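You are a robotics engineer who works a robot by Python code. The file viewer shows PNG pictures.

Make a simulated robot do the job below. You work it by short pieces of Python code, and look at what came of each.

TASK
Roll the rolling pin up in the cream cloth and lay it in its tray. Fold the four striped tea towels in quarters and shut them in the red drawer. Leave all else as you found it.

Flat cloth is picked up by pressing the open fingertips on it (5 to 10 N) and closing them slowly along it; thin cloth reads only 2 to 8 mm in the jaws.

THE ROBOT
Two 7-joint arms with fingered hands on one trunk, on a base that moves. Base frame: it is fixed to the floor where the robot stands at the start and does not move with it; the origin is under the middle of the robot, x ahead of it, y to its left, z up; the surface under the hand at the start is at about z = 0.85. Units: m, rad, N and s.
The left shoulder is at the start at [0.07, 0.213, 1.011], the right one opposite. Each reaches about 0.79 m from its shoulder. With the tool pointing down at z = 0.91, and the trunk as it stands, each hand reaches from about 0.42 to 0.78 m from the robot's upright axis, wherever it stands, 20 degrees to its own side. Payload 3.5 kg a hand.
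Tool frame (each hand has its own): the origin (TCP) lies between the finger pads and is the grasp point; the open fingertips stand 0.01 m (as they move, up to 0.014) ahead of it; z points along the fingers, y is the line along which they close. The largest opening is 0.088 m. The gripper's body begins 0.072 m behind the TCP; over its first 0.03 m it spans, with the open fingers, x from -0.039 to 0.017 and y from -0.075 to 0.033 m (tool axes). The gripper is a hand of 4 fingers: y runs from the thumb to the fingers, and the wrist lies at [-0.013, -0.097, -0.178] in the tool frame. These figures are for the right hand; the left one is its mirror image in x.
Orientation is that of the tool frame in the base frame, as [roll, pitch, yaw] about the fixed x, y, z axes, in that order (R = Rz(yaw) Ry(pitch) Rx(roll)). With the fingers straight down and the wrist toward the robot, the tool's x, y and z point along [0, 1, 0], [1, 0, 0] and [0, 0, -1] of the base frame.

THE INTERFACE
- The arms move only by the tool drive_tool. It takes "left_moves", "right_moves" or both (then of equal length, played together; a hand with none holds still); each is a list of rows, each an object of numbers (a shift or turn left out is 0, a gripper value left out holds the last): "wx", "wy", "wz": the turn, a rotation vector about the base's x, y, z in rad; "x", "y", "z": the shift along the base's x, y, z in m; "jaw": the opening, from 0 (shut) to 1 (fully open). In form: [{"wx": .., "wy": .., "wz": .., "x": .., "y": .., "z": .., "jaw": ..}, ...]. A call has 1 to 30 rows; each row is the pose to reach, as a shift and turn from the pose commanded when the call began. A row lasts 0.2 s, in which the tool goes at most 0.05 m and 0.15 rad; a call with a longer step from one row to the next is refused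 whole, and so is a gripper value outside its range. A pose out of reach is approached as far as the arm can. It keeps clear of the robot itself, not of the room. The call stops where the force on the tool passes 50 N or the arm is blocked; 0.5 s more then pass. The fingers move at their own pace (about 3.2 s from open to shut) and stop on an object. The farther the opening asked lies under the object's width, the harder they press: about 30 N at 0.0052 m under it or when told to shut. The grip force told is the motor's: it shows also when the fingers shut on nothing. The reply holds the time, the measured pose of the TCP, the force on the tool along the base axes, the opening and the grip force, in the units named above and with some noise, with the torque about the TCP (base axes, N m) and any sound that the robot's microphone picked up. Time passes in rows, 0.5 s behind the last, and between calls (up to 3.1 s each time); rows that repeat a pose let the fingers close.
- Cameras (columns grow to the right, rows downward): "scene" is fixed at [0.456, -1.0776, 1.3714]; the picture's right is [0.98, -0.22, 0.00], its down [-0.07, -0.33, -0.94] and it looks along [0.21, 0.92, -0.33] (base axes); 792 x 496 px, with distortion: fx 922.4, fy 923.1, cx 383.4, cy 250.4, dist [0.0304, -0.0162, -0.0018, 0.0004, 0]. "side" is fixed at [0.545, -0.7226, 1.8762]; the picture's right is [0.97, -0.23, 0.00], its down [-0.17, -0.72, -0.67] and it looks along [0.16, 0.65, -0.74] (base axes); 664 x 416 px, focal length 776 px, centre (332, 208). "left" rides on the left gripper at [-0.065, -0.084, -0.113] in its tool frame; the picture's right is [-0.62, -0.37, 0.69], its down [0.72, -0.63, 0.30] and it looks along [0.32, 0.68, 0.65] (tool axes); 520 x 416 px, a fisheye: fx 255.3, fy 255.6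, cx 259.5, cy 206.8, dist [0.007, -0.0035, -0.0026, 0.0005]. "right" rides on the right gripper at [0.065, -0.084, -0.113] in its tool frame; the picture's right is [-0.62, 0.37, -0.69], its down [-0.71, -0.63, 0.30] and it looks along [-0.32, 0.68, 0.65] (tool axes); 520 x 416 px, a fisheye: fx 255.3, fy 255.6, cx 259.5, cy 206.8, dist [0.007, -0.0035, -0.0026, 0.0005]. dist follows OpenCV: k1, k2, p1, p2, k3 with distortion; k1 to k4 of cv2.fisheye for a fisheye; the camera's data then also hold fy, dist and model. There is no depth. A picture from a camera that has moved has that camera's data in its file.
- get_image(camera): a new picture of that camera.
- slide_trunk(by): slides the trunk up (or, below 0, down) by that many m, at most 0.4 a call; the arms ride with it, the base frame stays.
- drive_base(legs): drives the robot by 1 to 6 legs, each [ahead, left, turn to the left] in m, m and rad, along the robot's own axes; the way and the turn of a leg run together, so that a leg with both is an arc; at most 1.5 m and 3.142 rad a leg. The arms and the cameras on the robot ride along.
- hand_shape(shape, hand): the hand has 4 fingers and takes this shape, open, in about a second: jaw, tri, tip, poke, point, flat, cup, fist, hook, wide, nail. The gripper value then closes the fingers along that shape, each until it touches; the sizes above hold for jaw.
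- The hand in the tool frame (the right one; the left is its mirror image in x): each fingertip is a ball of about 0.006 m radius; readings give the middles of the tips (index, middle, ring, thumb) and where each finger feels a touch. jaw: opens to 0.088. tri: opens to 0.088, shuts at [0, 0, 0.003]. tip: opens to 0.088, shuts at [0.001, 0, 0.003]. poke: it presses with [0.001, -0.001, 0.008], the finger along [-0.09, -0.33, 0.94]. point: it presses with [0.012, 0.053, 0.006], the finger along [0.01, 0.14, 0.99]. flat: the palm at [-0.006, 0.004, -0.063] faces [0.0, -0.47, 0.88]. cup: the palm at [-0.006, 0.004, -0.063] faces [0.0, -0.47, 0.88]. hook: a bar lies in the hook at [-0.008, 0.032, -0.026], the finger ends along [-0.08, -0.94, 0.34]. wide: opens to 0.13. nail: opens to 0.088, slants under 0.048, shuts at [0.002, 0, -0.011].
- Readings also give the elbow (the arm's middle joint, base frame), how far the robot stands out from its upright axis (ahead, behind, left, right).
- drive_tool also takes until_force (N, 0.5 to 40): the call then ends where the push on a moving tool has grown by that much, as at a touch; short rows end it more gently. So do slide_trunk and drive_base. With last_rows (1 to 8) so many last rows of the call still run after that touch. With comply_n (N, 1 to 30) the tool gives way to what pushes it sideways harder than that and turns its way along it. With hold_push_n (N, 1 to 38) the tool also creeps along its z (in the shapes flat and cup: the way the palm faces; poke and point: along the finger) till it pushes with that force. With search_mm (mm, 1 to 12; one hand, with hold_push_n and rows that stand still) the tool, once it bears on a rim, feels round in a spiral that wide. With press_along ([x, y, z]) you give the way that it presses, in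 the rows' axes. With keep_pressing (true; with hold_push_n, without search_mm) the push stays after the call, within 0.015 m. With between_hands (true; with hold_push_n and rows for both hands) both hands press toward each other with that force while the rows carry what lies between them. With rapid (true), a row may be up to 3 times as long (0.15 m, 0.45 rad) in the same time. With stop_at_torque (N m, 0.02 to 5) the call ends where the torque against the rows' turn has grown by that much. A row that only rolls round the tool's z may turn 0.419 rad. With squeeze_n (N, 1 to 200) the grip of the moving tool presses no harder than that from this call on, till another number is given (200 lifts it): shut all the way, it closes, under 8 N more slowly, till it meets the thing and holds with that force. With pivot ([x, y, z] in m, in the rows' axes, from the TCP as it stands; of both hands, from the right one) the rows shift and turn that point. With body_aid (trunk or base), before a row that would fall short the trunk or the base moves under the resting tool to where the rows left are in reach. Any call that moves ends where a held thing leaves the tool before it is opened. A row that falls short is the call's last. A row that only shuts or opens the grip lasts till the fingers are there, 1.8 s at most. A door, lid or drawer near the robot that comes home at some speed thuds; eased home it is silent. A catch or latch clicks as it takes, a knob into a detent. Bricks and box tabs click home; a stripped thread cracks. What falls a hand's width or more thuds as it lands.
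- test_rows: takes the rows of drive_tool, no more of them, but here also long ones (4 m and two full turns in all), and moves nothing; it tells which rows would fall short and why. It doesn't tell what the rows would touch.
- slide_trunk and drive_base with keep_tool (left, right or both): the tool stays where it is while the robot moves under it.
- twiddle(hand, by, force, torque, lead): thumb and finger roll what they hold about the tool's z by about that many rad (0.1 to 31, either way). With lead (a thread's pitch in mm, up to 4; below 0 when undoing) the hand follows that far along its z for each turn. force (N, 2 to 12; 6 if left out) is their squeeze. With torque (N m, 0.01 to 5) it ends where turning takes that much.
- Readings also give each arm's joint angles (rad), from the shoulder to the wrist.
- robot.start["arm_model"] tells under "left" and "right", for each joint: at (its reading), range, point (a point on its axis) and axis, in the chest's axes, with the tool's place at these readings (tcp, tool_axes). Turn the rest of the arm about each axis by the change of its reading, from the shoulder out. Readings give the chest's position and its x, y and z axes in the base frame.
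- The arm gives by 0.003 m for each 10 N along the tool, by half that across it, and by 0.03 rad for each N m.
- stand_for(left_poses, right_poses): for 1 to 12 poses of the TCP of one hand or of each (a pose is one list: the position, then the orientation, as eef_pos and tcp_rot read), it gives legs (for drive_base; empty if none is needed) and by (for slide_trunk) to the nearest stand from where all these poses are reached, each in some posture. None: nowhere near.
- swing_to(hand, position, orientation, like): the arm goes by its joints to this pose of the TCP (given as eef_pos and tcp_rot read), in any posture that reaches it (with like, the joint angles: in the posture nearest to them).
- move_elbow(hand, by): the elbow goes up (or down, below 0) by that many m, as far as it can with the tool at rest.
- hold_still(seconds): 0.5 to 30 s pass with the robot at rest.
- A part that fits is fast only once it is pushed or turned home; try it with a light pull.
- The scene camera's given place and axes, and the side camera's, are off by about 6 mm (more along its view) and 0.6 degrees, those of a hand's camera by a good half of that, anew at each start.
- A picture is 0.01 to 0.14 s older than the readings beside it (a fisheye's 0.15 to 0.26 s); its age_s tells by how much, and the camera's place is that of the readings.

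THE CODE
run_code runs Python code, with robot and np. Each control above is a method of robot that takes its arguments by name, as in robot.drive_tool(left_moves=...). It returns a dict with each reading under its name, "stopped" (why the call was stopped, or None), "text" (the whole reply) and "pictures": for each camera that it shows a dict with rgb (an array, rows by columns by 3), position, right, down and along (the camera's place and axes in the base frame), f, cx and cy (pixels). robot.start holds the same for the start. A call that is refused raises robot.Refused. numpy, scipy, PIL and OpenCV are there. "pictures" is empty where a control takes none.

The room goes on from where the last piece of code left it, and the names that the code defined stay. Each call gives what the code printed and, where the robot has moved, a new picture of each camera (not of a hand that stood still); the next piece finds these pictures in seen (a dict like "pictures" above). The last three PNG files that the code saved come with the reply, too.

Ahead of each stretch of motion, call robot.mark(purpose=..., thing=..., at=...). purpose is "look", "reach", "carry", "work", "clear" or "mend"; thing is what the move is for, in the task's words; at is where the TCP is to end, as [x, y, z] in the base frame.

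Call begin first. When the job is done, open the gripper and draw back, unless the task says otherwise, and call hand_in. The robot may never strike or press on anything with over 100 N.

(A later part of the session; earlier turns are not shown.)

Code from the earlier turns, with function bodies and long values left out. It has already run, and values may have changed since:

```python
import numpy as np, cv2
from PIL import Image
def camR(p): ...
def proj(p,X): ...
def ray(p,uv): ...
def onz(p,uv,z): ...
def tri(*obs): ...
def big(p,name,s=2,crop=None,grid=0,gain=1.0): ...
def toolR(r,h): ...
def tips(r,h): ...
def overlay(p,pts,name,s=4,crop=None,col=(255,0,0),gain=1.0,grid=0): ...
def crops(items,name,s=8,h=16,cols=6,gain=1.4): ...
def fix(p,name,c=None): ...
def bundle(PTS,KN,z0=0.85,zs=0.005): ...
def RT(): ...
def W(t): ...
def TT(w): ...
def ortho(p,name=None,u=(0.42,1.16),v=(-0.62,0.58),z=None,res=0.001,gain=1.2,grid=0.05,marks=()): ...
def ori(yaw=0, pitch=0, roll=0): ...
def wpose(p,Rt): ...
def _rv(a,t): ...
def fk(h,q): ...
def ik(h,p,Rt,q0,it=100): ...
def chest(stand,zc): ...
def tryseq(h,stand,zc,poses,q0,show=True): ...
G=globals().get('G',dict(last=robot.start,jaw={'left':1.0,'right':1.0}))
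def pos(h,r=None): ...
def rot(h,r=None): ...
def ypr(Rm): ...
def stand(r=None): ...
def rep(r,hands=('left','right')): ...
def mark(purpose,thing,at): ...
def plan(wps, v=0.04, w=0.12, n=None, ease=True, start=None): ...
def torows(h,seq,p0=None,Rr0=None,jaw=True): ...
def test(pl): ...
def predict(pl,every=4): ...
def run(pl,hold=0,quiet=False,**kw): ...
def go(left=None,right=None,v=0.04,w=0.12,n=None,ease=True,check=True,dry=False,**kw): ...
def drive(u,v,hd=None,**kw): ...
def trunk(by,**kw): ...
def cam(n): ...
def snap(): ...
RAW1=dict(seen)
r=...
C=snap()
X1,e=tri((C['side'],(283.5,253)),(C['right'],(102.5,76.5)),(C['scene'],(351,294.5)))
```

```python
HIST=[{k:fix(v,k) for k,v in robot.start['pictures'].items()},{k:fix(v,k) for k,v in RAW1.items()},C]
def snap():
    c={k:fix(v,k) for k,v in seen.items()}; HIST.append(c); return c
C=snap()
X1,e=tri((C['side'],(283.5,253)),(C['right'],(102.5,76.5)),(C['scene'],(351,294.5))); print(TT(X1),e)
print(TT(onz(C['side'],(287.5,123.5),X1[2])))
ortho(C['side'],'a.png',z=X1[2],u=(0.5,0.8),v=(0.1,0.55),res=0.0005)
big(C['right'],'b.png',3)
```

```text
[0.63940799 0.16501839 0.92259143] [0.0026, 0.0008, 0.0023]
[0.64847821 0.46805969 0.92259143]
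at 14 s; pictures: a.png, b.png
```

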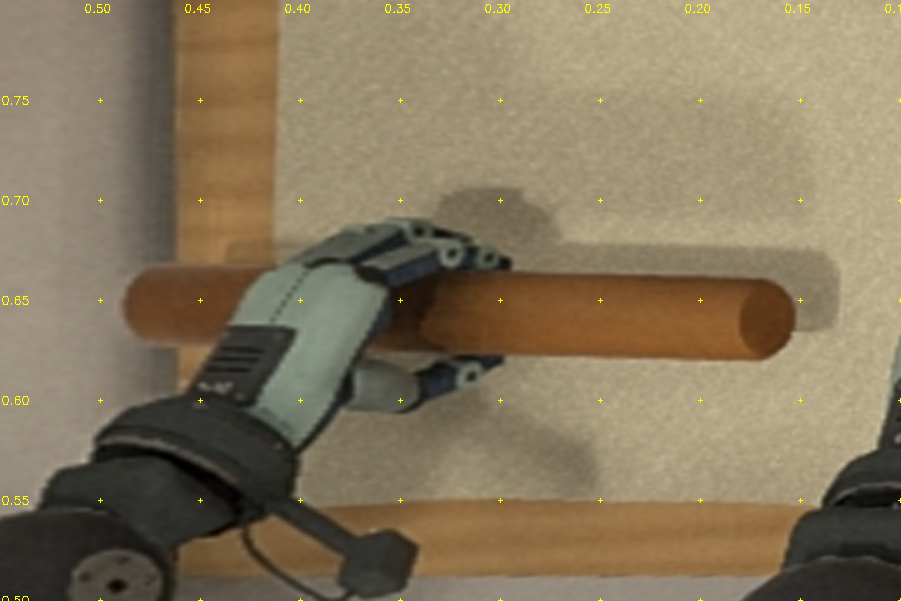

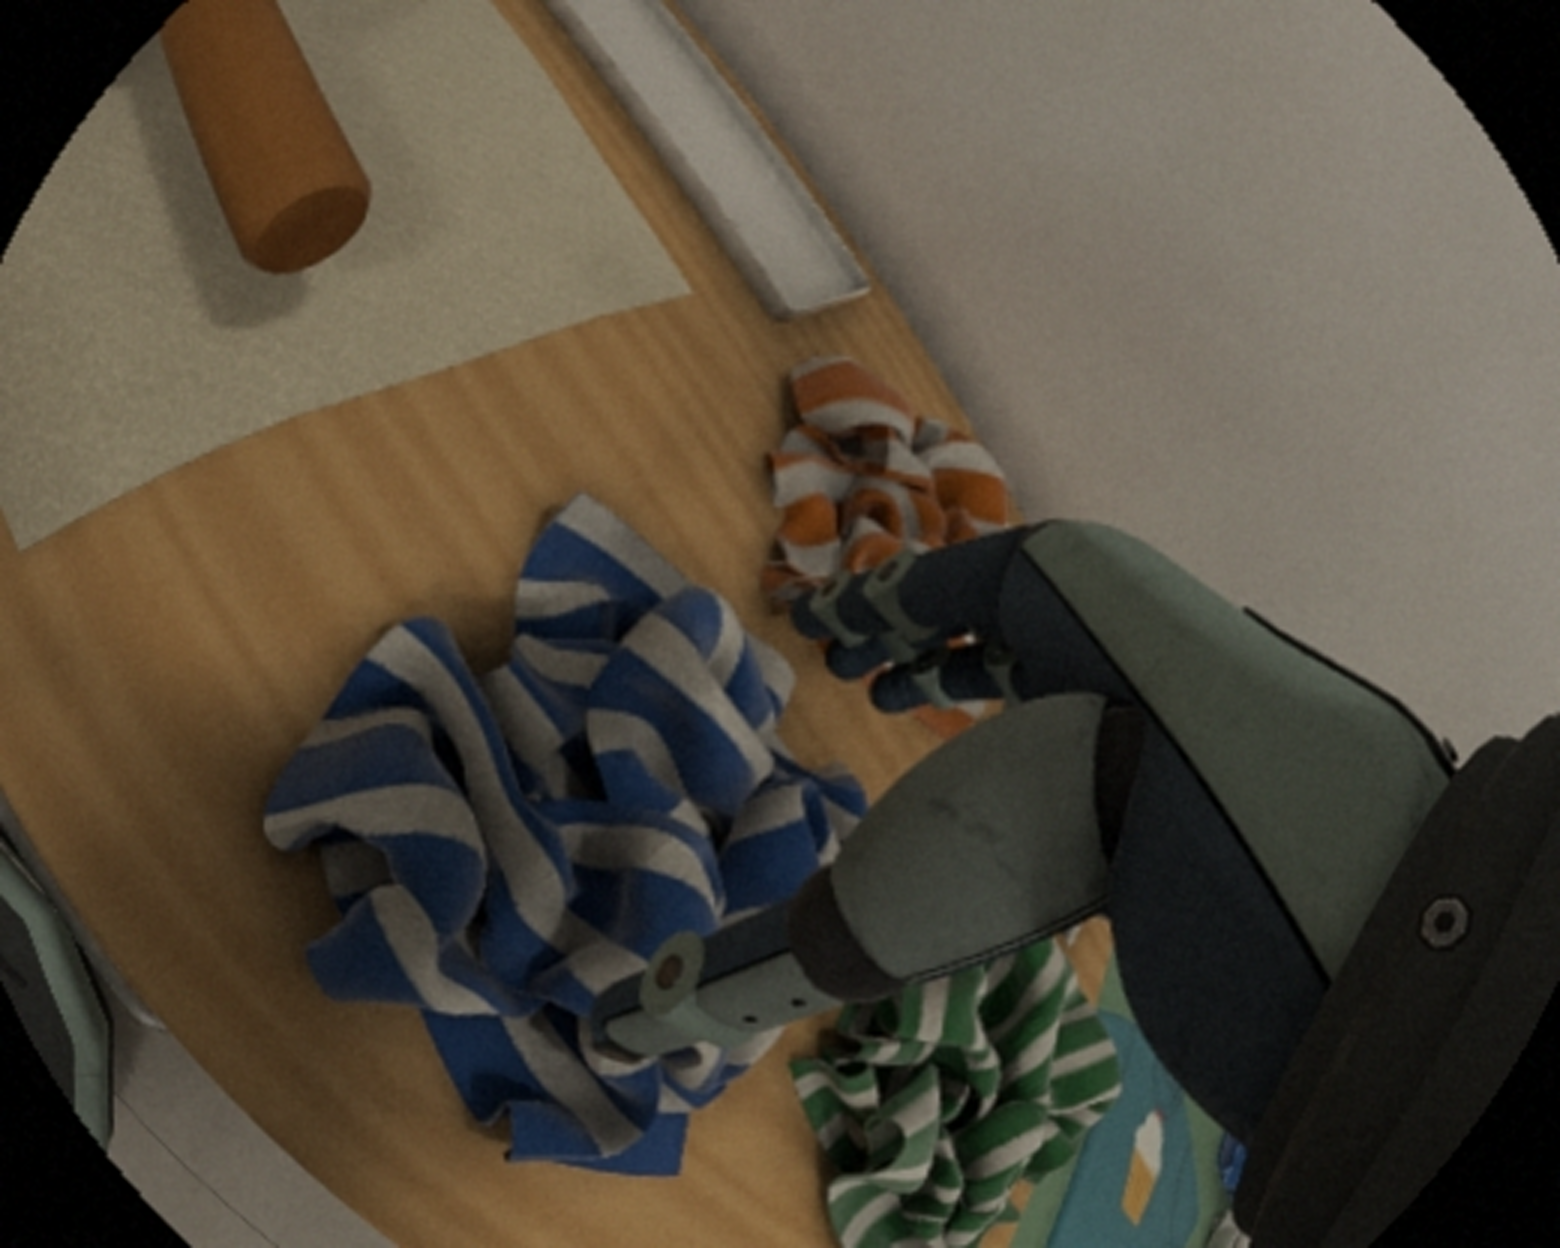

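```python
mark('carry','rolling pin',(0.638,0.313,0.869))
r=go(left=[((0.638,0.313,0.878),ori(-0.6,0))],v=0.015)
r=go(left=[((0.638,0.313,0.864),ori(-0.6,0))],v=0.003,ease=False,until_force=2.5)
```

```text
t=14.8 stopped: None | stand [ 0.133  0.116 11.485] zc 1.072
   * left_touch : [[-0.0051, 0.0215, 0.0019], [0.0086, 0.0209, 0.0024], [0.0227, 0.0219, -0.0019], [0.001, -0.0166, 0.0013]]
   * left joints allow a turn about the tool's z of : [4.189, -1.396]
   left [0.6379 0.3126 0.8782] ypr [-0.7  0.3  0.2] w 0.031 g 21.9 F [ 0.  -0.1 -2.9] elb [0.36 0.42 1.27] q [ 2.4   0.16  0.52  1.92  0.42  0.13 -0.17]
t=16.4 stopped: stopped in row 5 (left hand): the force on the tool changed by as much as was asked; the commanded pose now lies on the row's line, as far along as the tool got | stand [ 0.133  0.116 11.485] zc 1.072
   * left_touch : [[-0.0062, 0.0239, -0.0185], [0.0108, 0.024, -0.0151], None, [-0.0007, -0.0155, -0.0187]]
   * left joints allow a turn about the tool's z of : [4.189, -1.396]
   * stopped in row 5 (left hand) : the force on the tool changed by as much as was asked; the commanded pose now lies on the row's line, as far along as the tool got
   left [0.6376 0.3135 0.8675] ypr [-0.7 -0.4  0. ] w 0.0228 g 21.6 F [ 0.  -0.5 -2.7] elb [0.37 0.42 1.26] q [ 2.37  0.16  0.52  1.92  0.41  0.13 -0.18]
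at 16 s; pictures: scene, left, side
```

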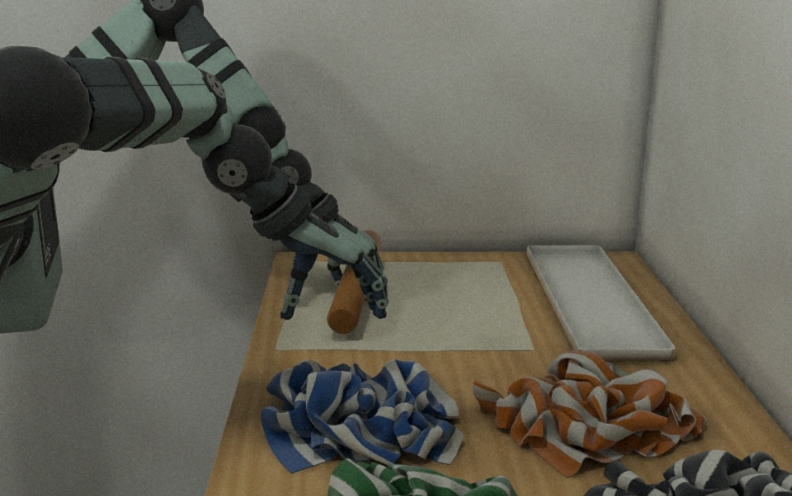

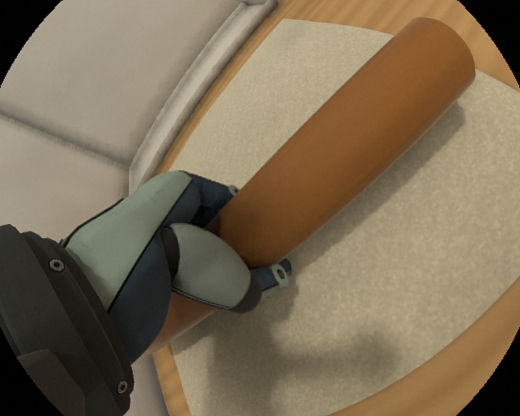

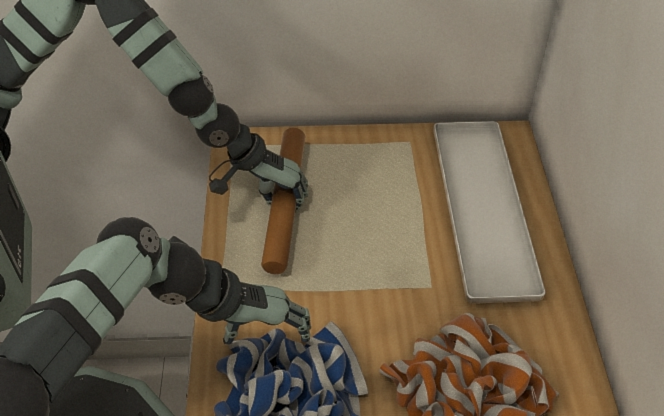

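```python
C=snap()
X1,e=tri((C['side'],(274,267)),(C['scene'],(342,321))); print(TT(X1),e)
ortho(C['side'],'a.png',z=X1[2],u=(0.5,0.8),v=(0.1,0.55),res=0.0005)
big(C['scene'],'b.png',5,(260,210,420,360),grid=10,gain=1.3)
print(G['last']['left_fingertips'])
```

```text
[0.62509966 0.16780297 0.88400593] [0.0002, 0.0002]
[[-0.0043, 0.0159, 0.0021], [0.009, 0.0119, 0.0012], [0.0225, 0.0207, 0.0001], [0.0014, -0.0078, -0.0008]]
at 16 s; pictures: a.png, b.png
```

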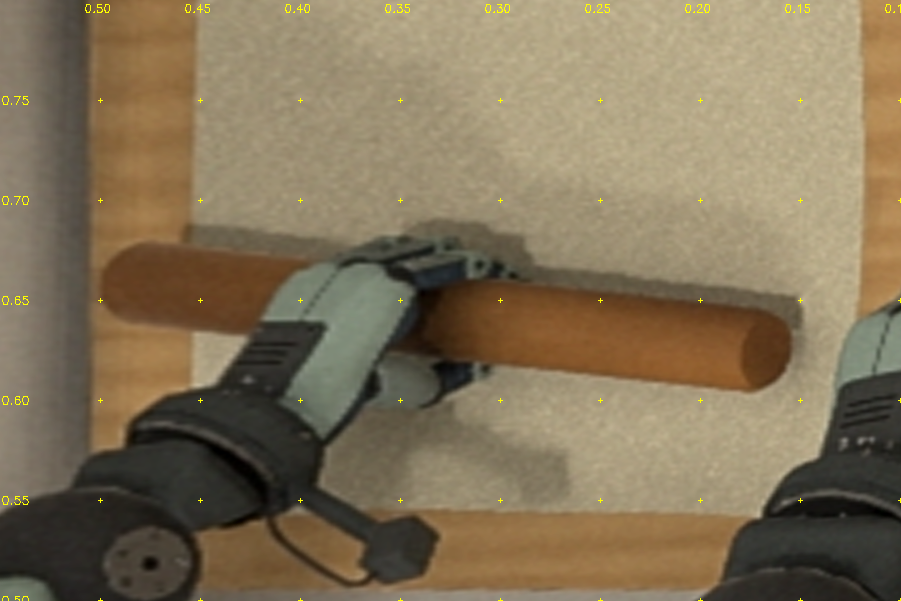

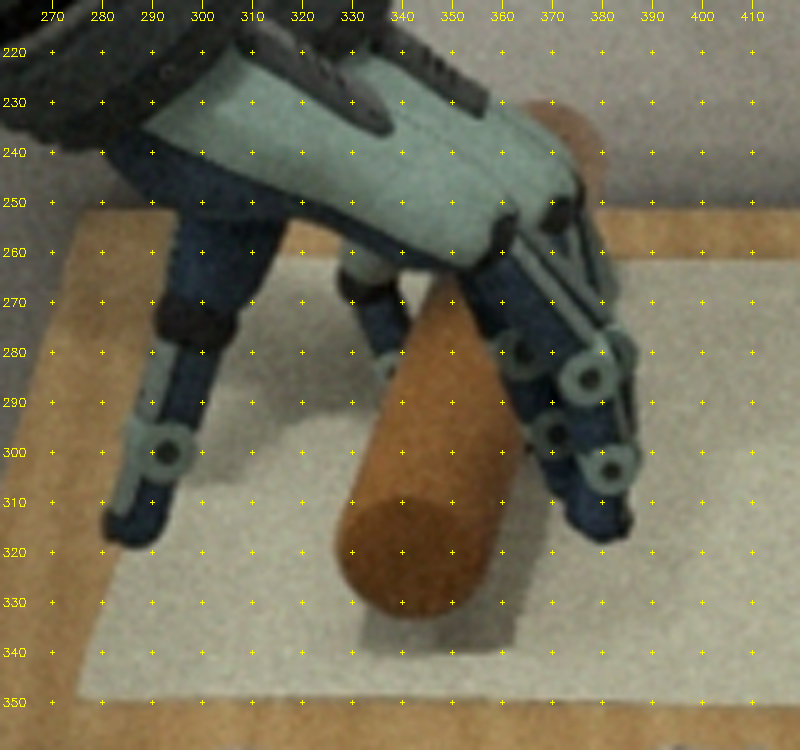

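```python
mark('carry','rolling pin',(0.638,0.313,0.865))
rz=np.radians(1.5)
r=robot.drive_tool(left_moves=[dict(z=-0.002,wz=rz,jaw=0.22),dict(z=-0.002,wz=rz,jaw=0.29),dict(z=-0.002,wz=rz,jaw=0.35),dict(z=-0.002,wz=rz,jaw=0.41),dict(z=-0.002,wz=rz,jaw=0.47),dict(z=-0.002,wz=rz,jaw=0.52)]); G['jaw']['left']=0.52
rep(r,['left']); print(r['left_fingertips'])
```

```text
t=18.8 stopped: None | stand [ 0.133  0.116 11.485] zc 1.072
   * left_mean force : [-0.04, -0.26, -1.64]
   * right_mean force : [-0.14, 0.46, -0.24]
   * left joints allow a turn about the tool's z of : [4.189, -1.396]
   left [0.6375 0.313  0.8666] ypr [ 1.1 -0.2  0. ] w 0.0459 g 0.0 F [-0.  -0.3  0.3] elb [0.37 0.41 1.26] q [ 2.37  0.15  0.52  1.92  0.43  0.14 -0.13]
[[-0.0049, 0.0292, 0.0029], [0.0094, 0.0293, 0.0031], [0.0229, 0.0293, -0.0001], [0.0, -0.03, 0.0037]]
at 19 s; pictures: scene, left, side
```

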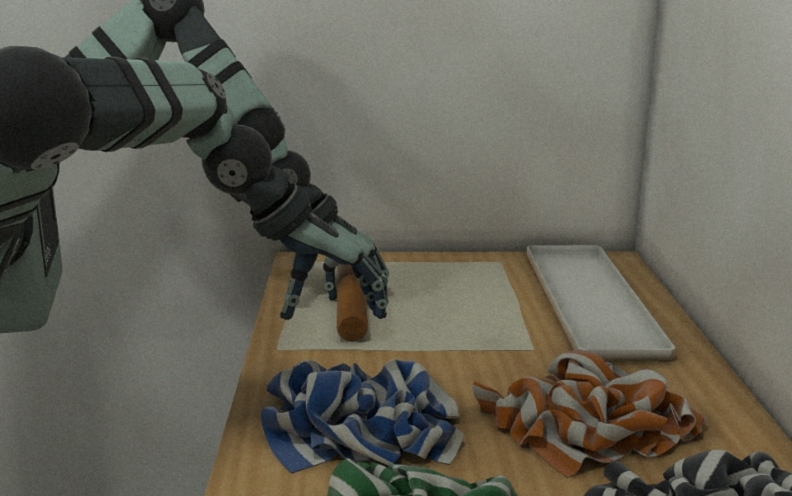

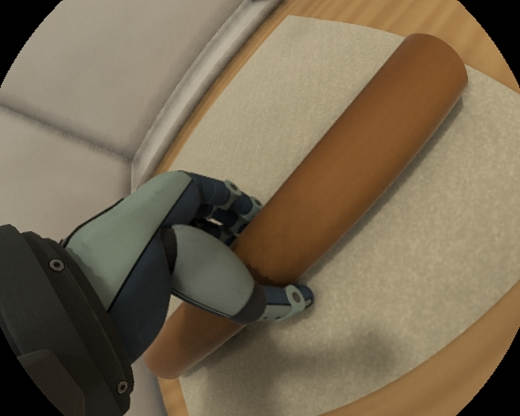

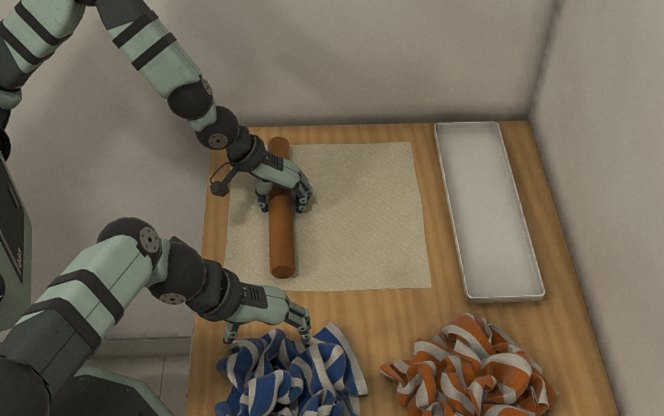

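```python
C=snap()
X1,e=tri((C['side'],(283,272.5)),(C['scene'],(352.5,329))); print(TT(X1),e)
ortho(C['side'],'a.png',z=0.875,u=(0.5,0.8),v=(0.1,0.55),res=0.0005)
pl=go(left=[((0.638,0.313,0.912),None,0.6),((0.60,0.37,0.925),ori(0,0),0.5),((0.565,0.40,0.90),ori(0,0),0.33),((0.563,0.405,0.872),None,0.33)],
      right=[((0.61,0.05,0.97),ori(8,0),0.8),((0.58,0.16,0.94),ori(4,0),0.5),((0.565,0.215,0.90),ori(0,0),0.33),((0.563,0.22,0.872),None,0.33)],v=[0.03,0.04,0.04,0.02],dry=True)
```

```text
[0.63915601 0.16378897 0.8741206 ] [0.0002, 0.0002]
10 rows ['every row is in reach']
  predict left max err 0.0002 elbow max v 0.502 end [0.3  0.5  1.27] q [ 2.54  0.48  0.32  2.19  0.35  0.23 -0.42]
  predict right max err 0.0001 elbow max v 0.036 end [0.45 0.04 1.25] q [ 2.27 -0.14  1.04  1.95  1.15  0.08  0.65]
at 19 s; pictures: scene, side, a.png
```

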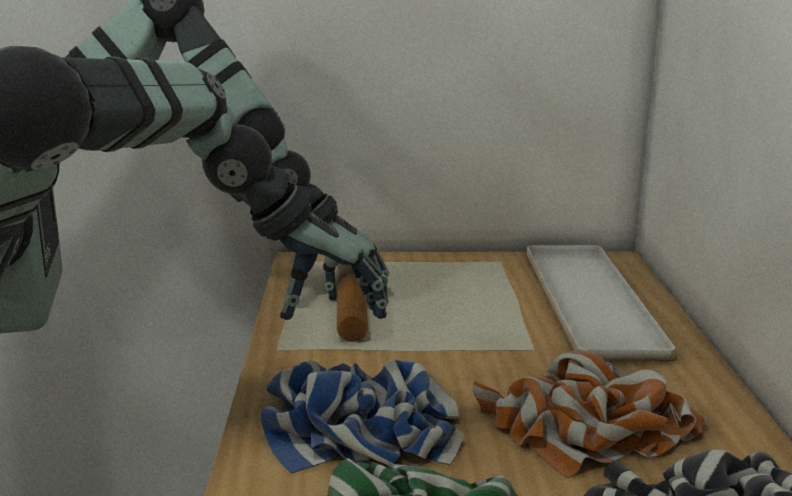

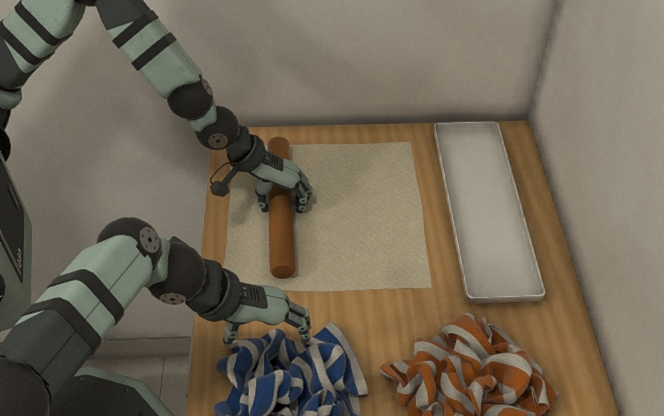

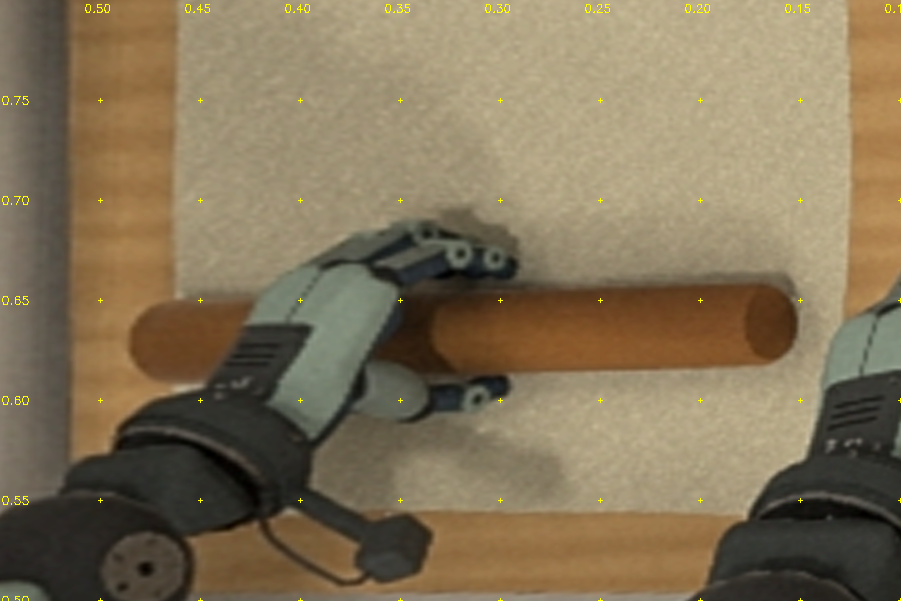

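```python
for yaw,rl in [(0,0),(8,0),(12,0),(6,5),(6,-5)]:
    pl=plan(dict(left=[((0.638,0.313,0.912),None,0.6),((0.60,0.37,0.925),ori(yaw,0,rl),0.5),((0.565,0.395,0.90),None,0.33),((0.563,0.398,0.862),None,0.33),((0.58,0.398,0.92),),((0.66,0.398,0.91),)]))
    print(yaw,rl); predict(pl)
print([TT(onz(C['side'],uv,z)).round(3) for uv in [(100,340),(180,336)] for z in (0.06,0.08,0.1)])
big(HIST[0]['side'],'a.png',5,(60,310,220,400),grid=10)
```

```text
0 0
  predict left max err 0.0002 elbow max v 0.498 end [0.34 0.47 1.27] q [ 2.43  0.33  0.41  1.78  0.36 -0.05 -0.4 ]
8 0
  predict left max err 0.0001 elbow max v 0.480 end [0.34 0.45 1.27] q [ 2.43  0.28  0.43  1.79  0.44 -0.02 -0.24]
12 0
  predict left max err 0.0001 elbow max v 0.470 end [0.35 0.44 1.27] q [ 2.43  0.26  0.44  1.79  0.49 -0.01 -0.15]
6 5
  predict left max err 0.0001 elbow max v 0.460 end [0.35 0.44 1.28] q [ 2.44  0.23  0.43  1.79  0.47 -0.01 -0.26]
6 -5
  predict left max err 0.0001 elbow max v 0.507 end [0.34 0.47 1.26] q [ 2.42  0.36  0.43  1.79  0.37 -0.04 -0.29]
[array([0.109, 0.57 , 0.06 ]), array([0.115, 0.557, 0.08 ]), array([0.122, 0.544, 0.1  ]), array([0.325, 0.576, 0.06 ]), array([0.329, 0.563, 0.08 ]), array([0.333, 0.55 , 0.1  ])]
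at 19 s; pictures: a.png
```

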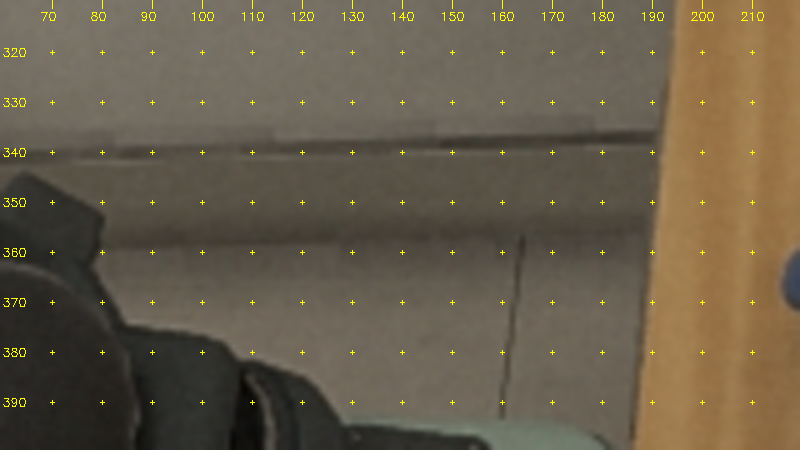

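```python
mark('reach','cream cloth',(0.563,0.405,0.865))
rep(robot.move_elbow(hand='left',by=0.012),['left'])
pl=go(left=[((0.638,0.313,0.912),None,0.6),((0.60,0.37,0.925),ori(3,0),0.5),((0.565,0.40,0.90),ori(3,0),0.33),((0.563,0.405,0.872),None,0.33)],
      right=[((0.61,0.05,0.97),ori(8,0),0.8),((0.58,0.16,0.94),ori(4,0),0.5),((0.565,0.215,0.90),ori(2,0),0.33),((0.563,0.22,0.872),None,0.33)],v=[0.03,0.04,0.04,0.02],dry=True)
```

```text
t=19.5 stopped: None | stand [ 0.133  0.116 11.485] zc 1.072
   left [0.6374 0.3123 0.8659] ypr [ 1.1 -0.2  0.1] w 0.0459 g 0.0 F [ 0.4 -0.6  0.1] elb [0.37 0.39 1.27] q [ 2.4   0.07  0.43  1.92  0.33  0.13 -0.08]
10 rows ['every row is in reach']
  predict left max err 0.0002 elbow max v 0.471 end [0.31 0.47 1.29] q [ 2.57  0.36  0.23  2.2   0.26  0.24 -0.31]
  predict right max err 0.0001 elbow max v 0.031 end [0.46 0.03 1.25] q [ 2.27 -0.13  1.04  1.96  1.14  0.09  0.61]
at 19 s; pictures: scene, side
```

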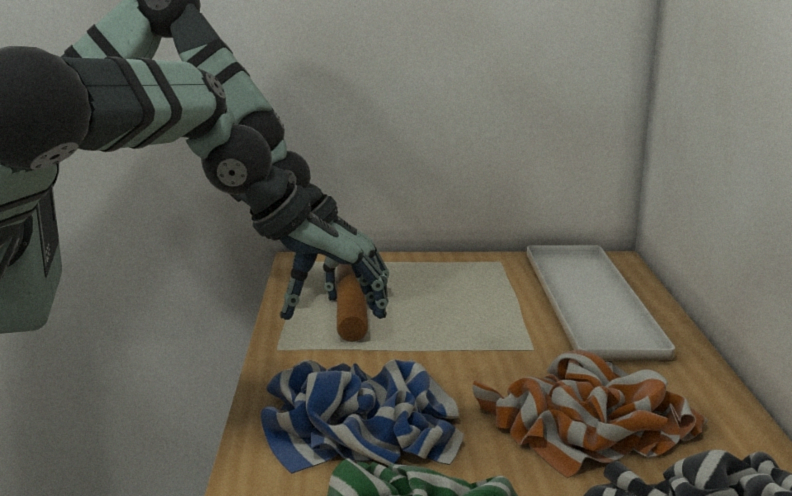

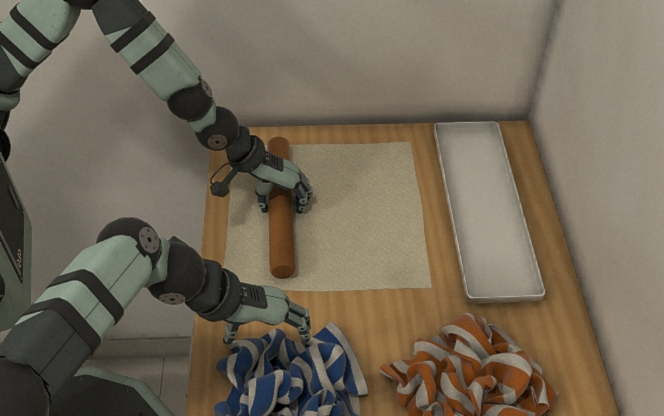

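```python
mark('reach','cream cloth',(0.567,0.40,0.865))
r=go(left=[((0.636,0.313,0.912),None,0.6),((0.60,0.37,0.925),ori(3,0),0.5),((0.568,0.397,0.90),ori(3,0),0.33),((0.567,0.40,0.869),None,0.33)],
      right=[((0.61,0.05,0.97),ori(8,0),0.8),((0.58,0.16,0.94),ori(4,0),0.5),((0.568,0.215,0.90),ori(2,0),0.33),((0.567,0.22,0.869),None,0.33)],v=[0.025,0.035,0.035,0.018])
r=robot.drive_tool(left_moves=[{}]*4,right_moves=[{}]*4,hold_push_n=6,squeeze_n=200); rep(r)
```

```text
t=22.7 stopped: None | stand [ 0.133  0.116 11.485] zc 1.071
   * left joints allow a turn about the tool's z of : [3.665, -0.873]
   * right joints allow a turn about the tool's z of : [0.524, -3.491]
   left [0.5671 0.4007 0.8687] ypr [ 2.8 -0.  -0.2] w 0.029 g 0.1 F [-0.2 -0.2  0.3] elb [0.31 0.47 1.29] q [ 2.56  0.34  0.24  2.2   0.25  0.25 -0.29]
   right [0.5667 0.2225 0.8687] ypr [ 2.  -0.1 -0.1] w 0.0304 g 0.0 F [-0.3  0.4 -0.7] elb [0.46 0.03 1.25] q [ 2.26 -0.13  1.04  1.95  1.14  0.1   0.61]
t=23.9 stopped: None | stand [ 0.133  0.116 11.485] zc 1.072
   * left_mean force : [-0.18, -0.11, 3.01]
   * right_mean force : [-0.01, 0.47, 0.89]
   * left joints allow a turn about the tool's z of : [3.491, -0.873]
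   * right joints allow a turn about the tool's z of : [0.524, -3.491]
   left [0.5675 0.4009 0.8644] ypr [ 2.9  0.2 -0.2] w 0.0297 g 0.0 F [-0.2  0.1  5.8] elb [0.32 0.47 1.29] q [ 2.54  0.34  0.24  2.19  0.25  0.27 -0.3 ]
   right [0.5662 0.2225 0.8614] ypr [ 2.   0.1 -0. ] w 0.0304 g 0.1 F [0.3 0.5 4.5] elb [0.46 0.04 1.24] q [ 2.24 -0.14  1.02  1.95  1.13  0.12  0.62]
at 24 s; pictures: scene, right, left, side
```

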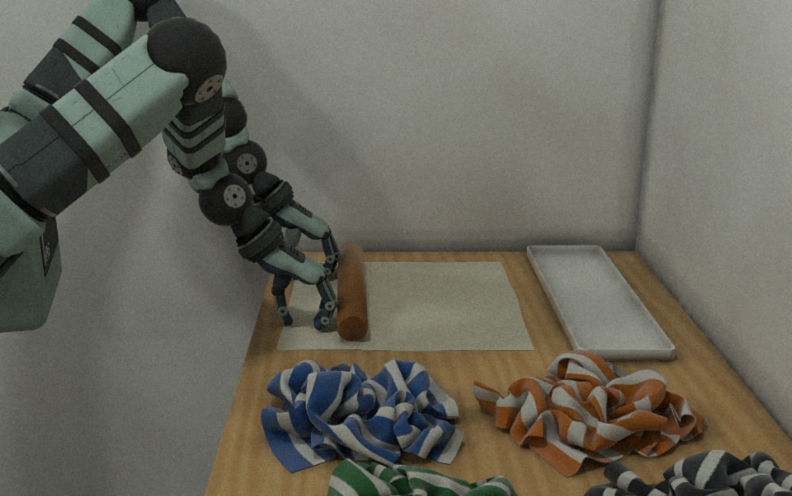

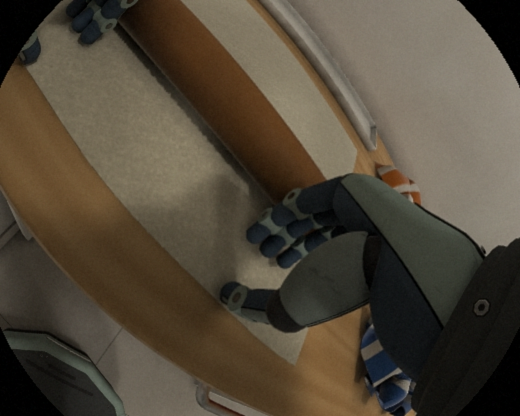

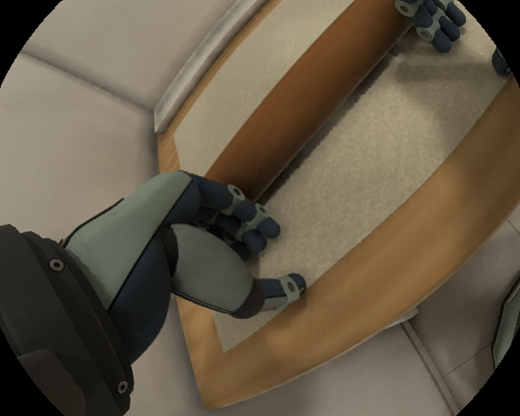

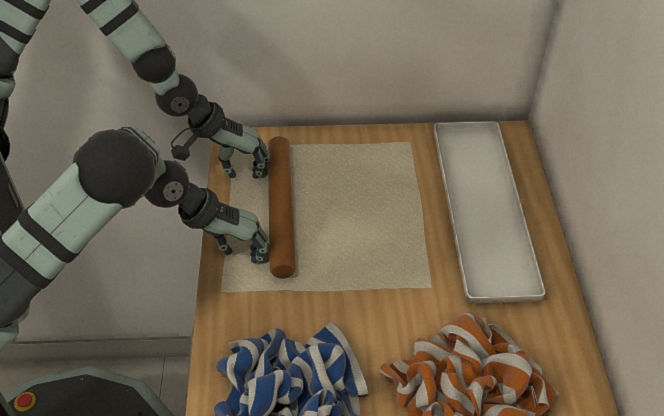

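```python
lib9 = r'''
def sh(d,**k):
    d=W(d); return dict(x=float(d[0]),y=float(d[1]),z=float(d[2]),**k)
def pinch(shifts,push=7,steps=6,extra=2,**kw):
    mv={}
    for h,d in shifts.items():
        j0=G['jaw'][h]; d=np.array(d,float)
        mv[h+'_moves']=[sh(d*(i+1)/steps,jaw=float(j0*(1-(i+1)/steps))) for i in range(steps)]+[sh(d,jaw=0.0)]*extra
        G['jaw'][h]=0.0
    r=robot.drive_tool(**mv,hold_push_n=push,**kw); return rep(r,list(shifts))
'''
open('lib.py','a').write(lib9); exec(lib9)
mark('reach','cream cloth',(0.577,0.40,0.864))
r=pinch({'left':(0.010,0,0),'right':(0.010,0,0)})
```

```text
t=25.7 stopped: stopped in row 7 (right hand): the held thing left the tool; the commanded pose is now the measured one | stand [ 0.133  0.116 11.485] zc 1.072
   * right_touch : [None, None, None, [0.0006, -0.0025, 0.0057]]
   * left joints allow a turn about the tool's z of : [3.665, -0.873]
   * right joints allow a turn about the tool's z of : [0.524, -3.491]
   * stopped in row 7 (right hand) : the held thing left the tool; the commanded pose is now the measured one
   left [0.5764 0.4007 0.8653] ypr [ 2.8  0.4 -0.3] w 0.0 g 2.1 F [ 0.2 -0.9  5.1] elb [0.32 0.47 1.28] q [ 2.52  0.33  0.24  2.16  0.24  0.25 -0.3 ]
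   right [0.5755 0.222  0.8615] ypr [ 2.   0.4 -0. ] w 0.0 g 0.0 F [0.3 1.  4.4] elb [0.46 0.03 1.24] q [ 2.24 -0.13  1.    1.93  1.12  0.13  0.59]
at 26 s; pictures: scene, right, left, side
```

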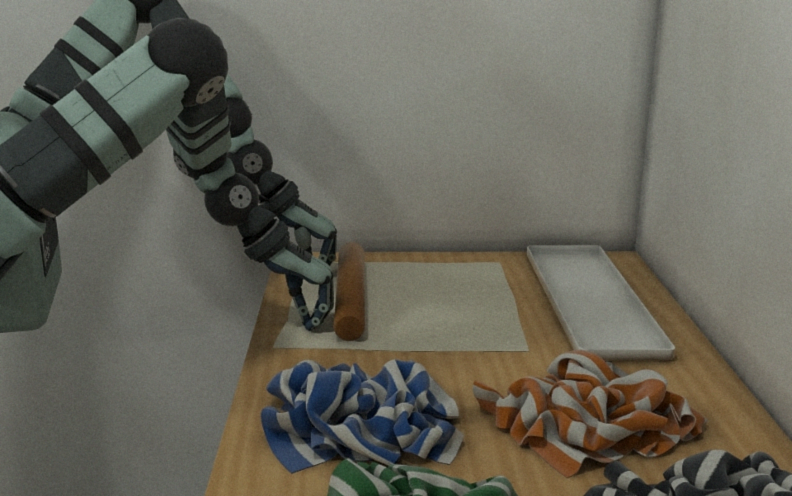

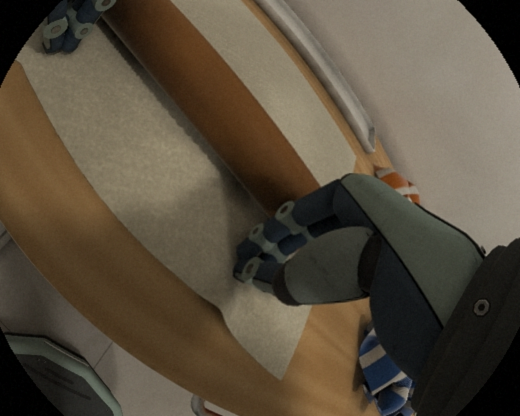

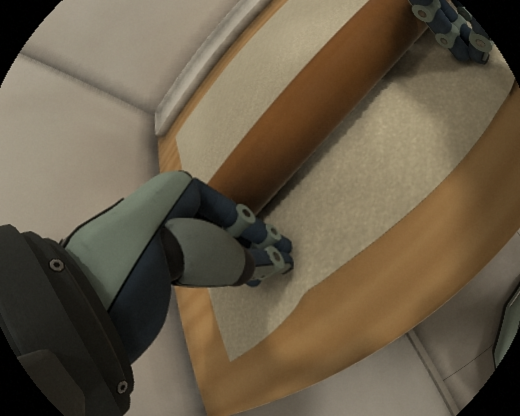

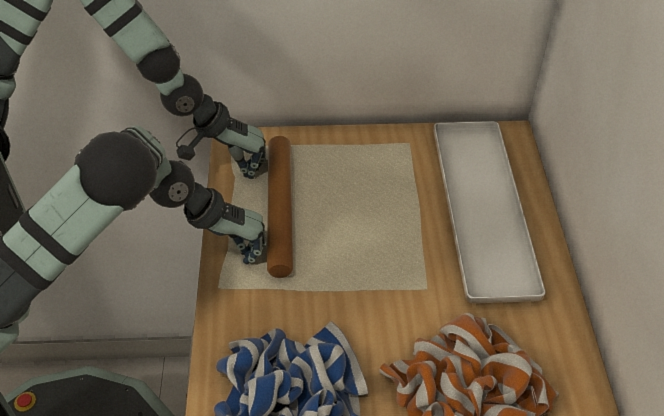

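```python
C=snap(); r=G['last']; print(r['left_fingertips'],r['right_fingertips'])
a=big(C['right'],None,5,(170,190,340,390),gain=1.8); b=big(C['left'],None,5,(190,180,360,380),gain=1.8)
Image.fromarray(np.hstack([b,a])).save('a.png')
a=big(C['scene'],None,8,(265,250,375,355),gain=1.5); b=big(C['side'],None,6,(205,155,305,295),gain=1.3)
Image.fromarray(np.hstack([a,b])).save('b.png')
ortho(C['side'],'c.png',z=0.855,u=(0.48,0.92),v=(0.1,0.55),res=0.0005)
```

```text
[[-0.0048, 0.005, 0.0039], [0.0091, 0.0022, 0.0038], [0.0226, 0.0007, 0.0002], [0.0003, -0.0033, 0.003]] [[0.0047, 0.0053, 0.0035], [-0.0087, 0.0033, 0.0025], [-0.0234, 0.0019, 0.0008], [-0.0003, -0.005, 0.0021]]
at 26 s; pictures: a.png, b.png, c.png
```

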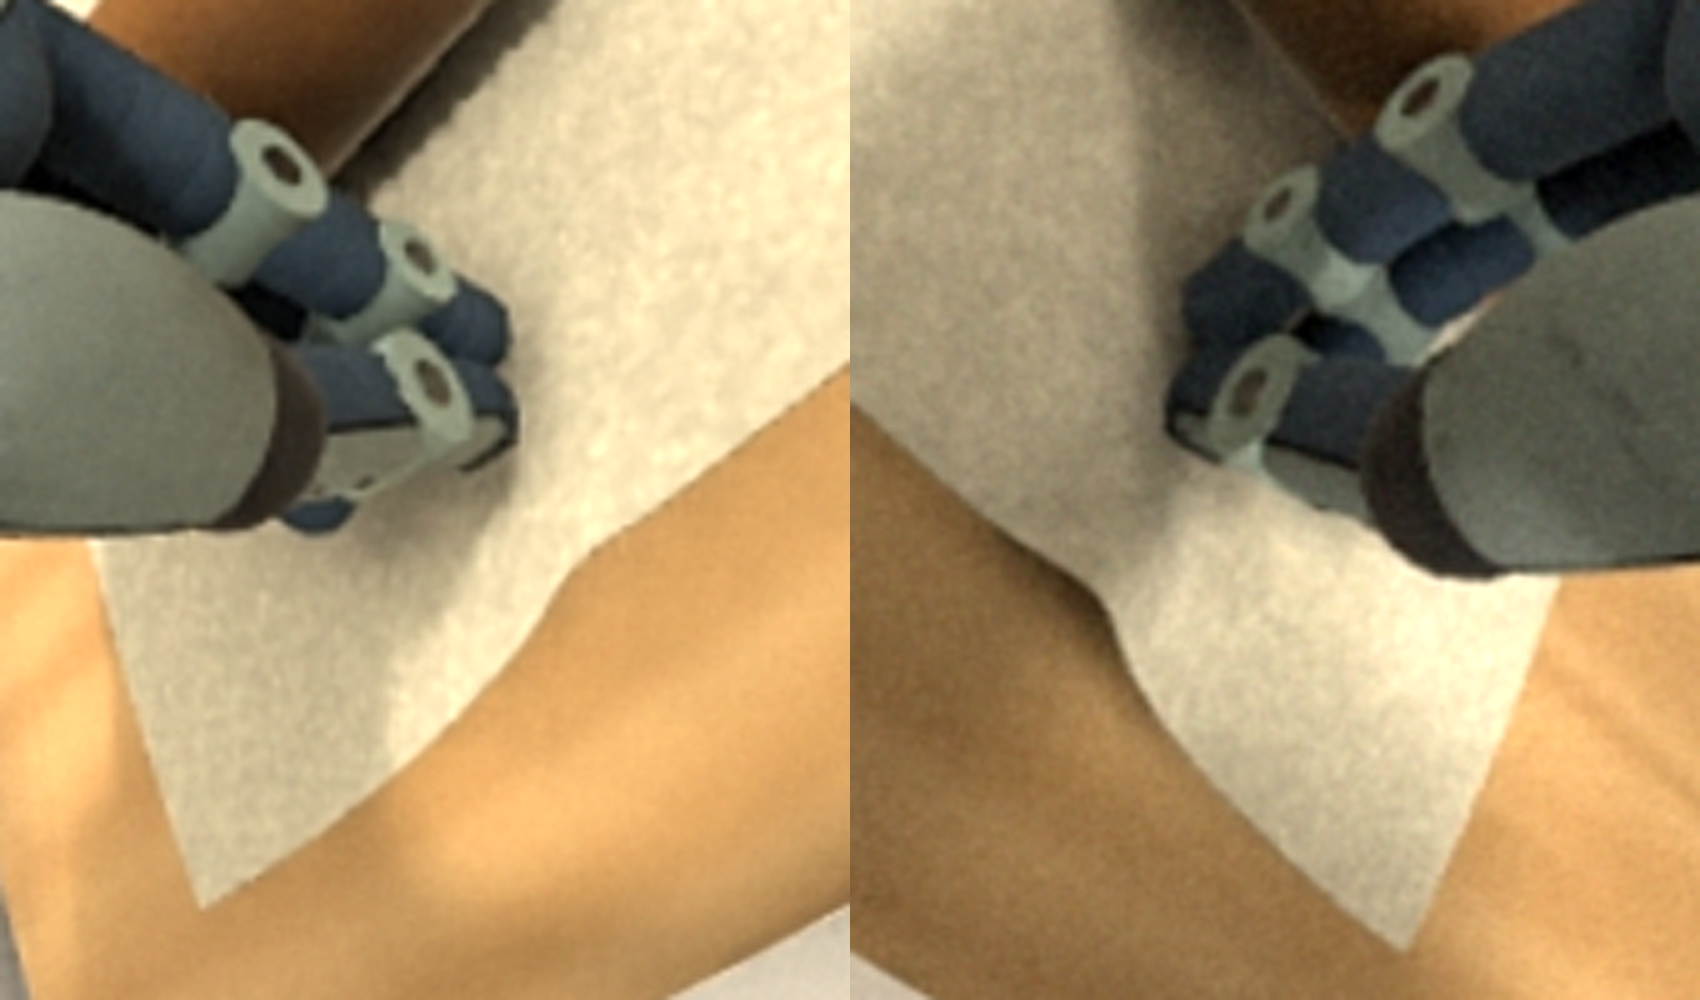

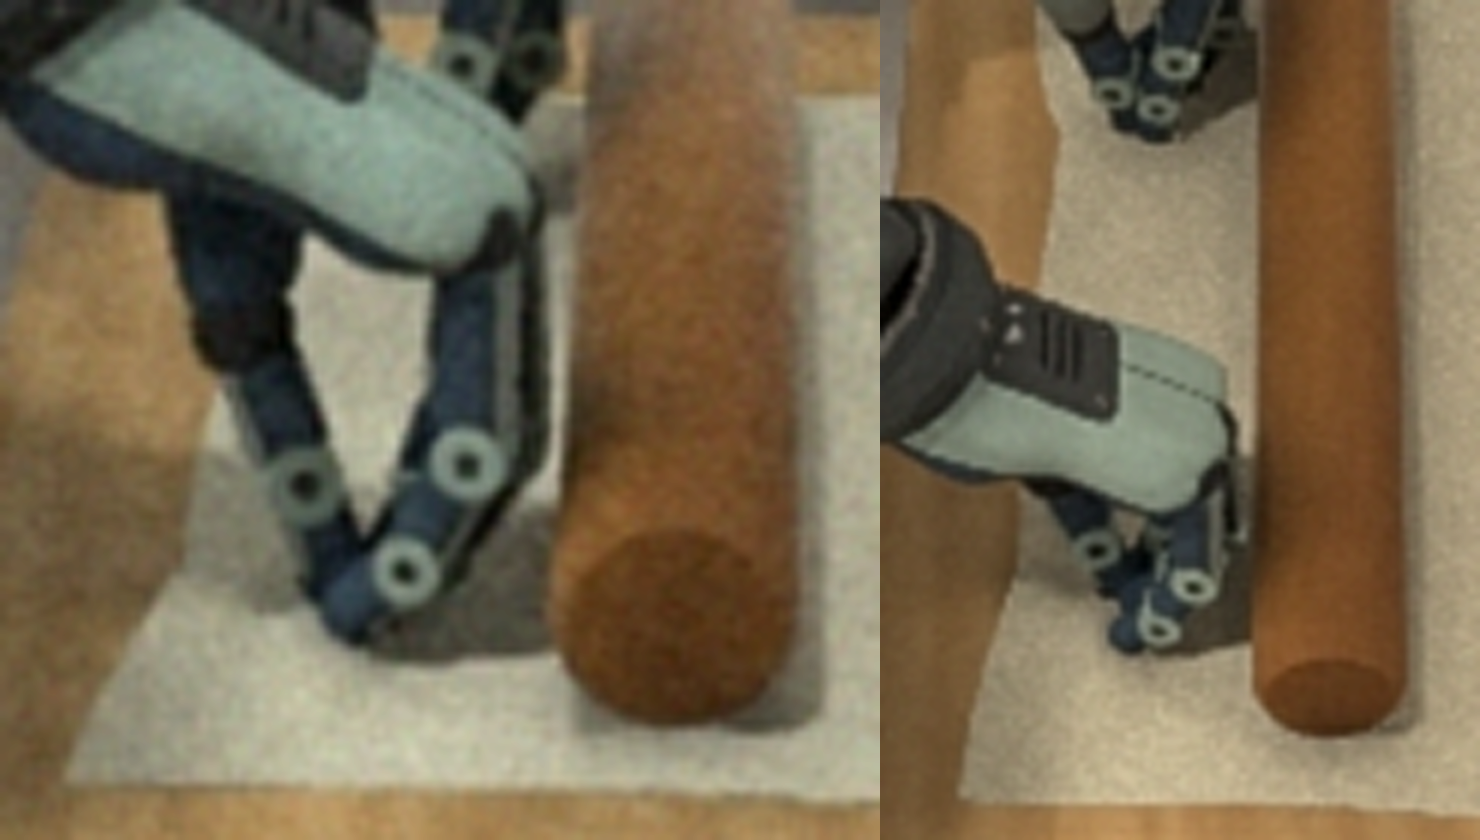

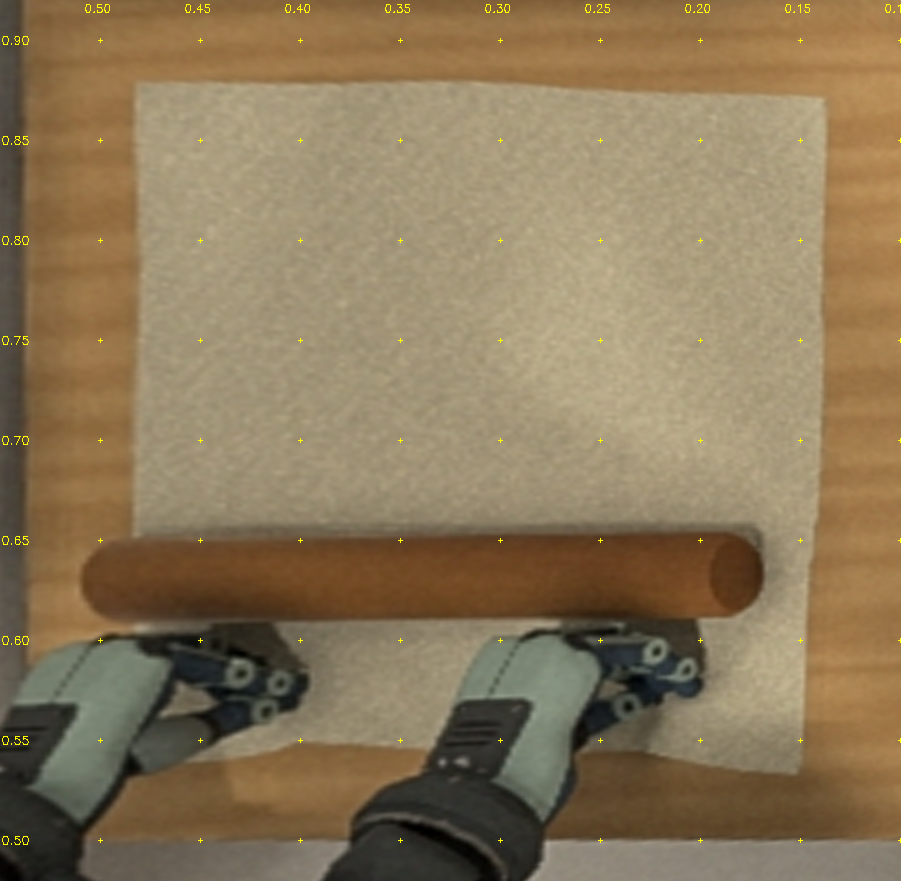

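```python
mark('work','cream cloth',(0.58,0.40,0.895))
rows=[dict(jaw=0.0),dict(jaw=0.0),sh((0,0,0.008)),sh((0.001,0,0.018)),sh((0.003,0,0.03))]
r=robot.drive_tool(left_moves=rows,right_moves=rows); rep(r); print(r['left_fingertips'],r['right_fingertips'])
```

```text
t=29.0 stopped: None | stand [ 0.133  0.116 11.485] zc 1.072
   * left joints allow a turn about the tool's z of : [3.665, -0.873]
   * right joints allow a turn about the tool's z of : [0.524, -3.665]
   left [0.5789 0.4011 0.893 ] ypr [ 2.8  0.3 -0.3] w 0.0 g 3.0 F [-0.1 -0.2  0.1] elb [0.3  0.46 1.3 ] q [ 2.61  0.33  0.25  2.15  0.26  0.16 -0.28]
   right [0.5772 0.2206 0.8899] ypr [ 2.1  0.2 -0.1] w 0.0 g 2.5 F [-0.4  0.4 -0.1] elb [0.45 0.02 1.26] q [ 2.31 -0.1   1.04  1.94  1.13  0.06  0.55]
[[-0.0079, 0.0021, 0.0044], [0.0094, -0.0017, 0.0018], [0.0228, 0.0023, 0.0004], [0.0004, 0.0019, -0.002]] [[0.0081, 0.0018, 0.0009], [-0.0084, -0.0034, -0.0006], [-0.0234, 0.0019, 0.0008], [-0.0004, 0.0066, 0.0]]
at 29 s; pictures: scene, right, left, side
```

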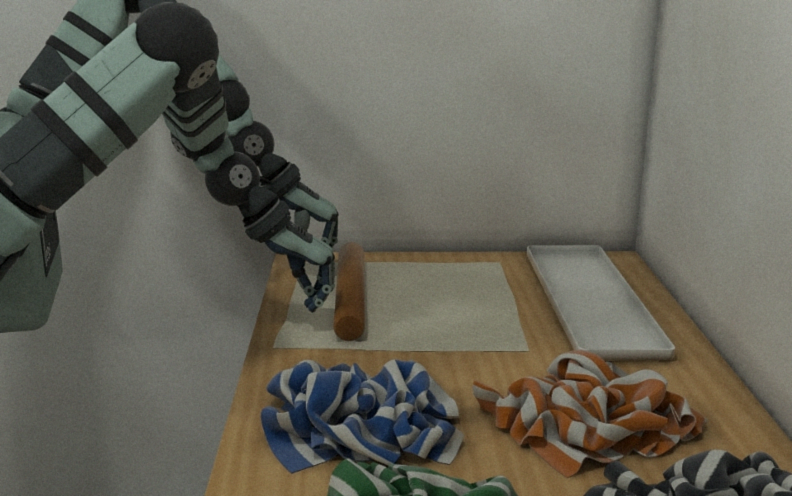

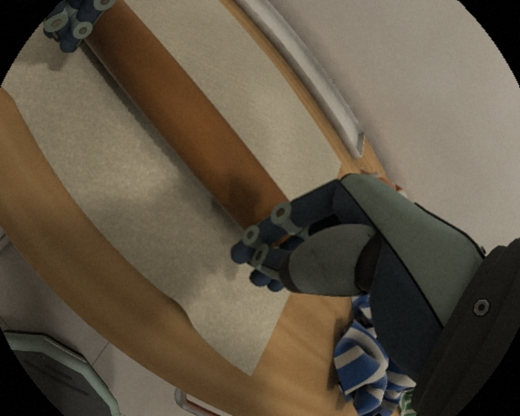

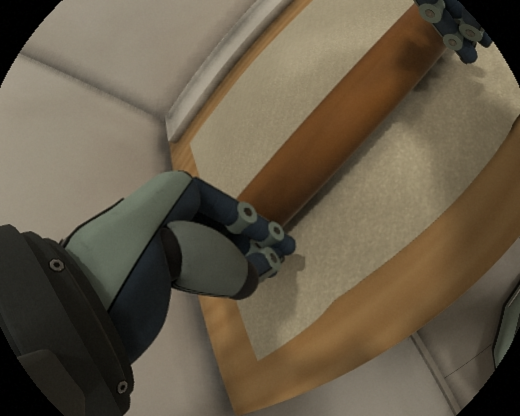

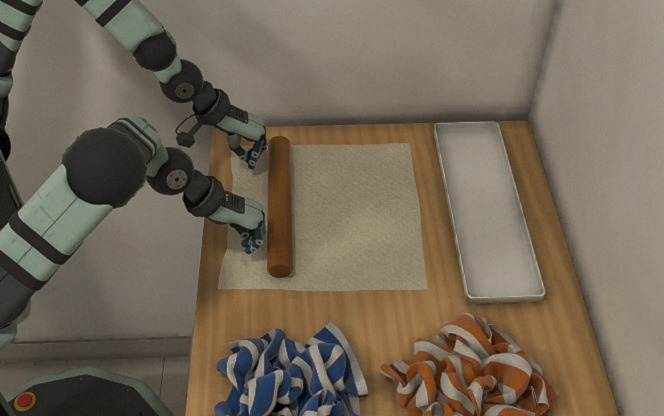

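```python
C=snap()
a=big(C['right'],None,3,(0,0,380,400),gain=1.7); 
b=big(C['left'],None,3,(140,0,520,400),gain=1.7)
Image.fromarray(np.hstack([b,a])).save('a.png')
Image.fromarray(np.hstack([ortho(C[k],None,z=0.855,u=(0.48,0.92),v=(0.1,0.55),res=0.0008,gain=1.5) for k in ('left','right','side')])).save('b.png')
big(C['scene'],'c.png',8,(255,250,395,360),gain=1.5)
```

```text
at 29 s; pictures: b.png, c.png
```

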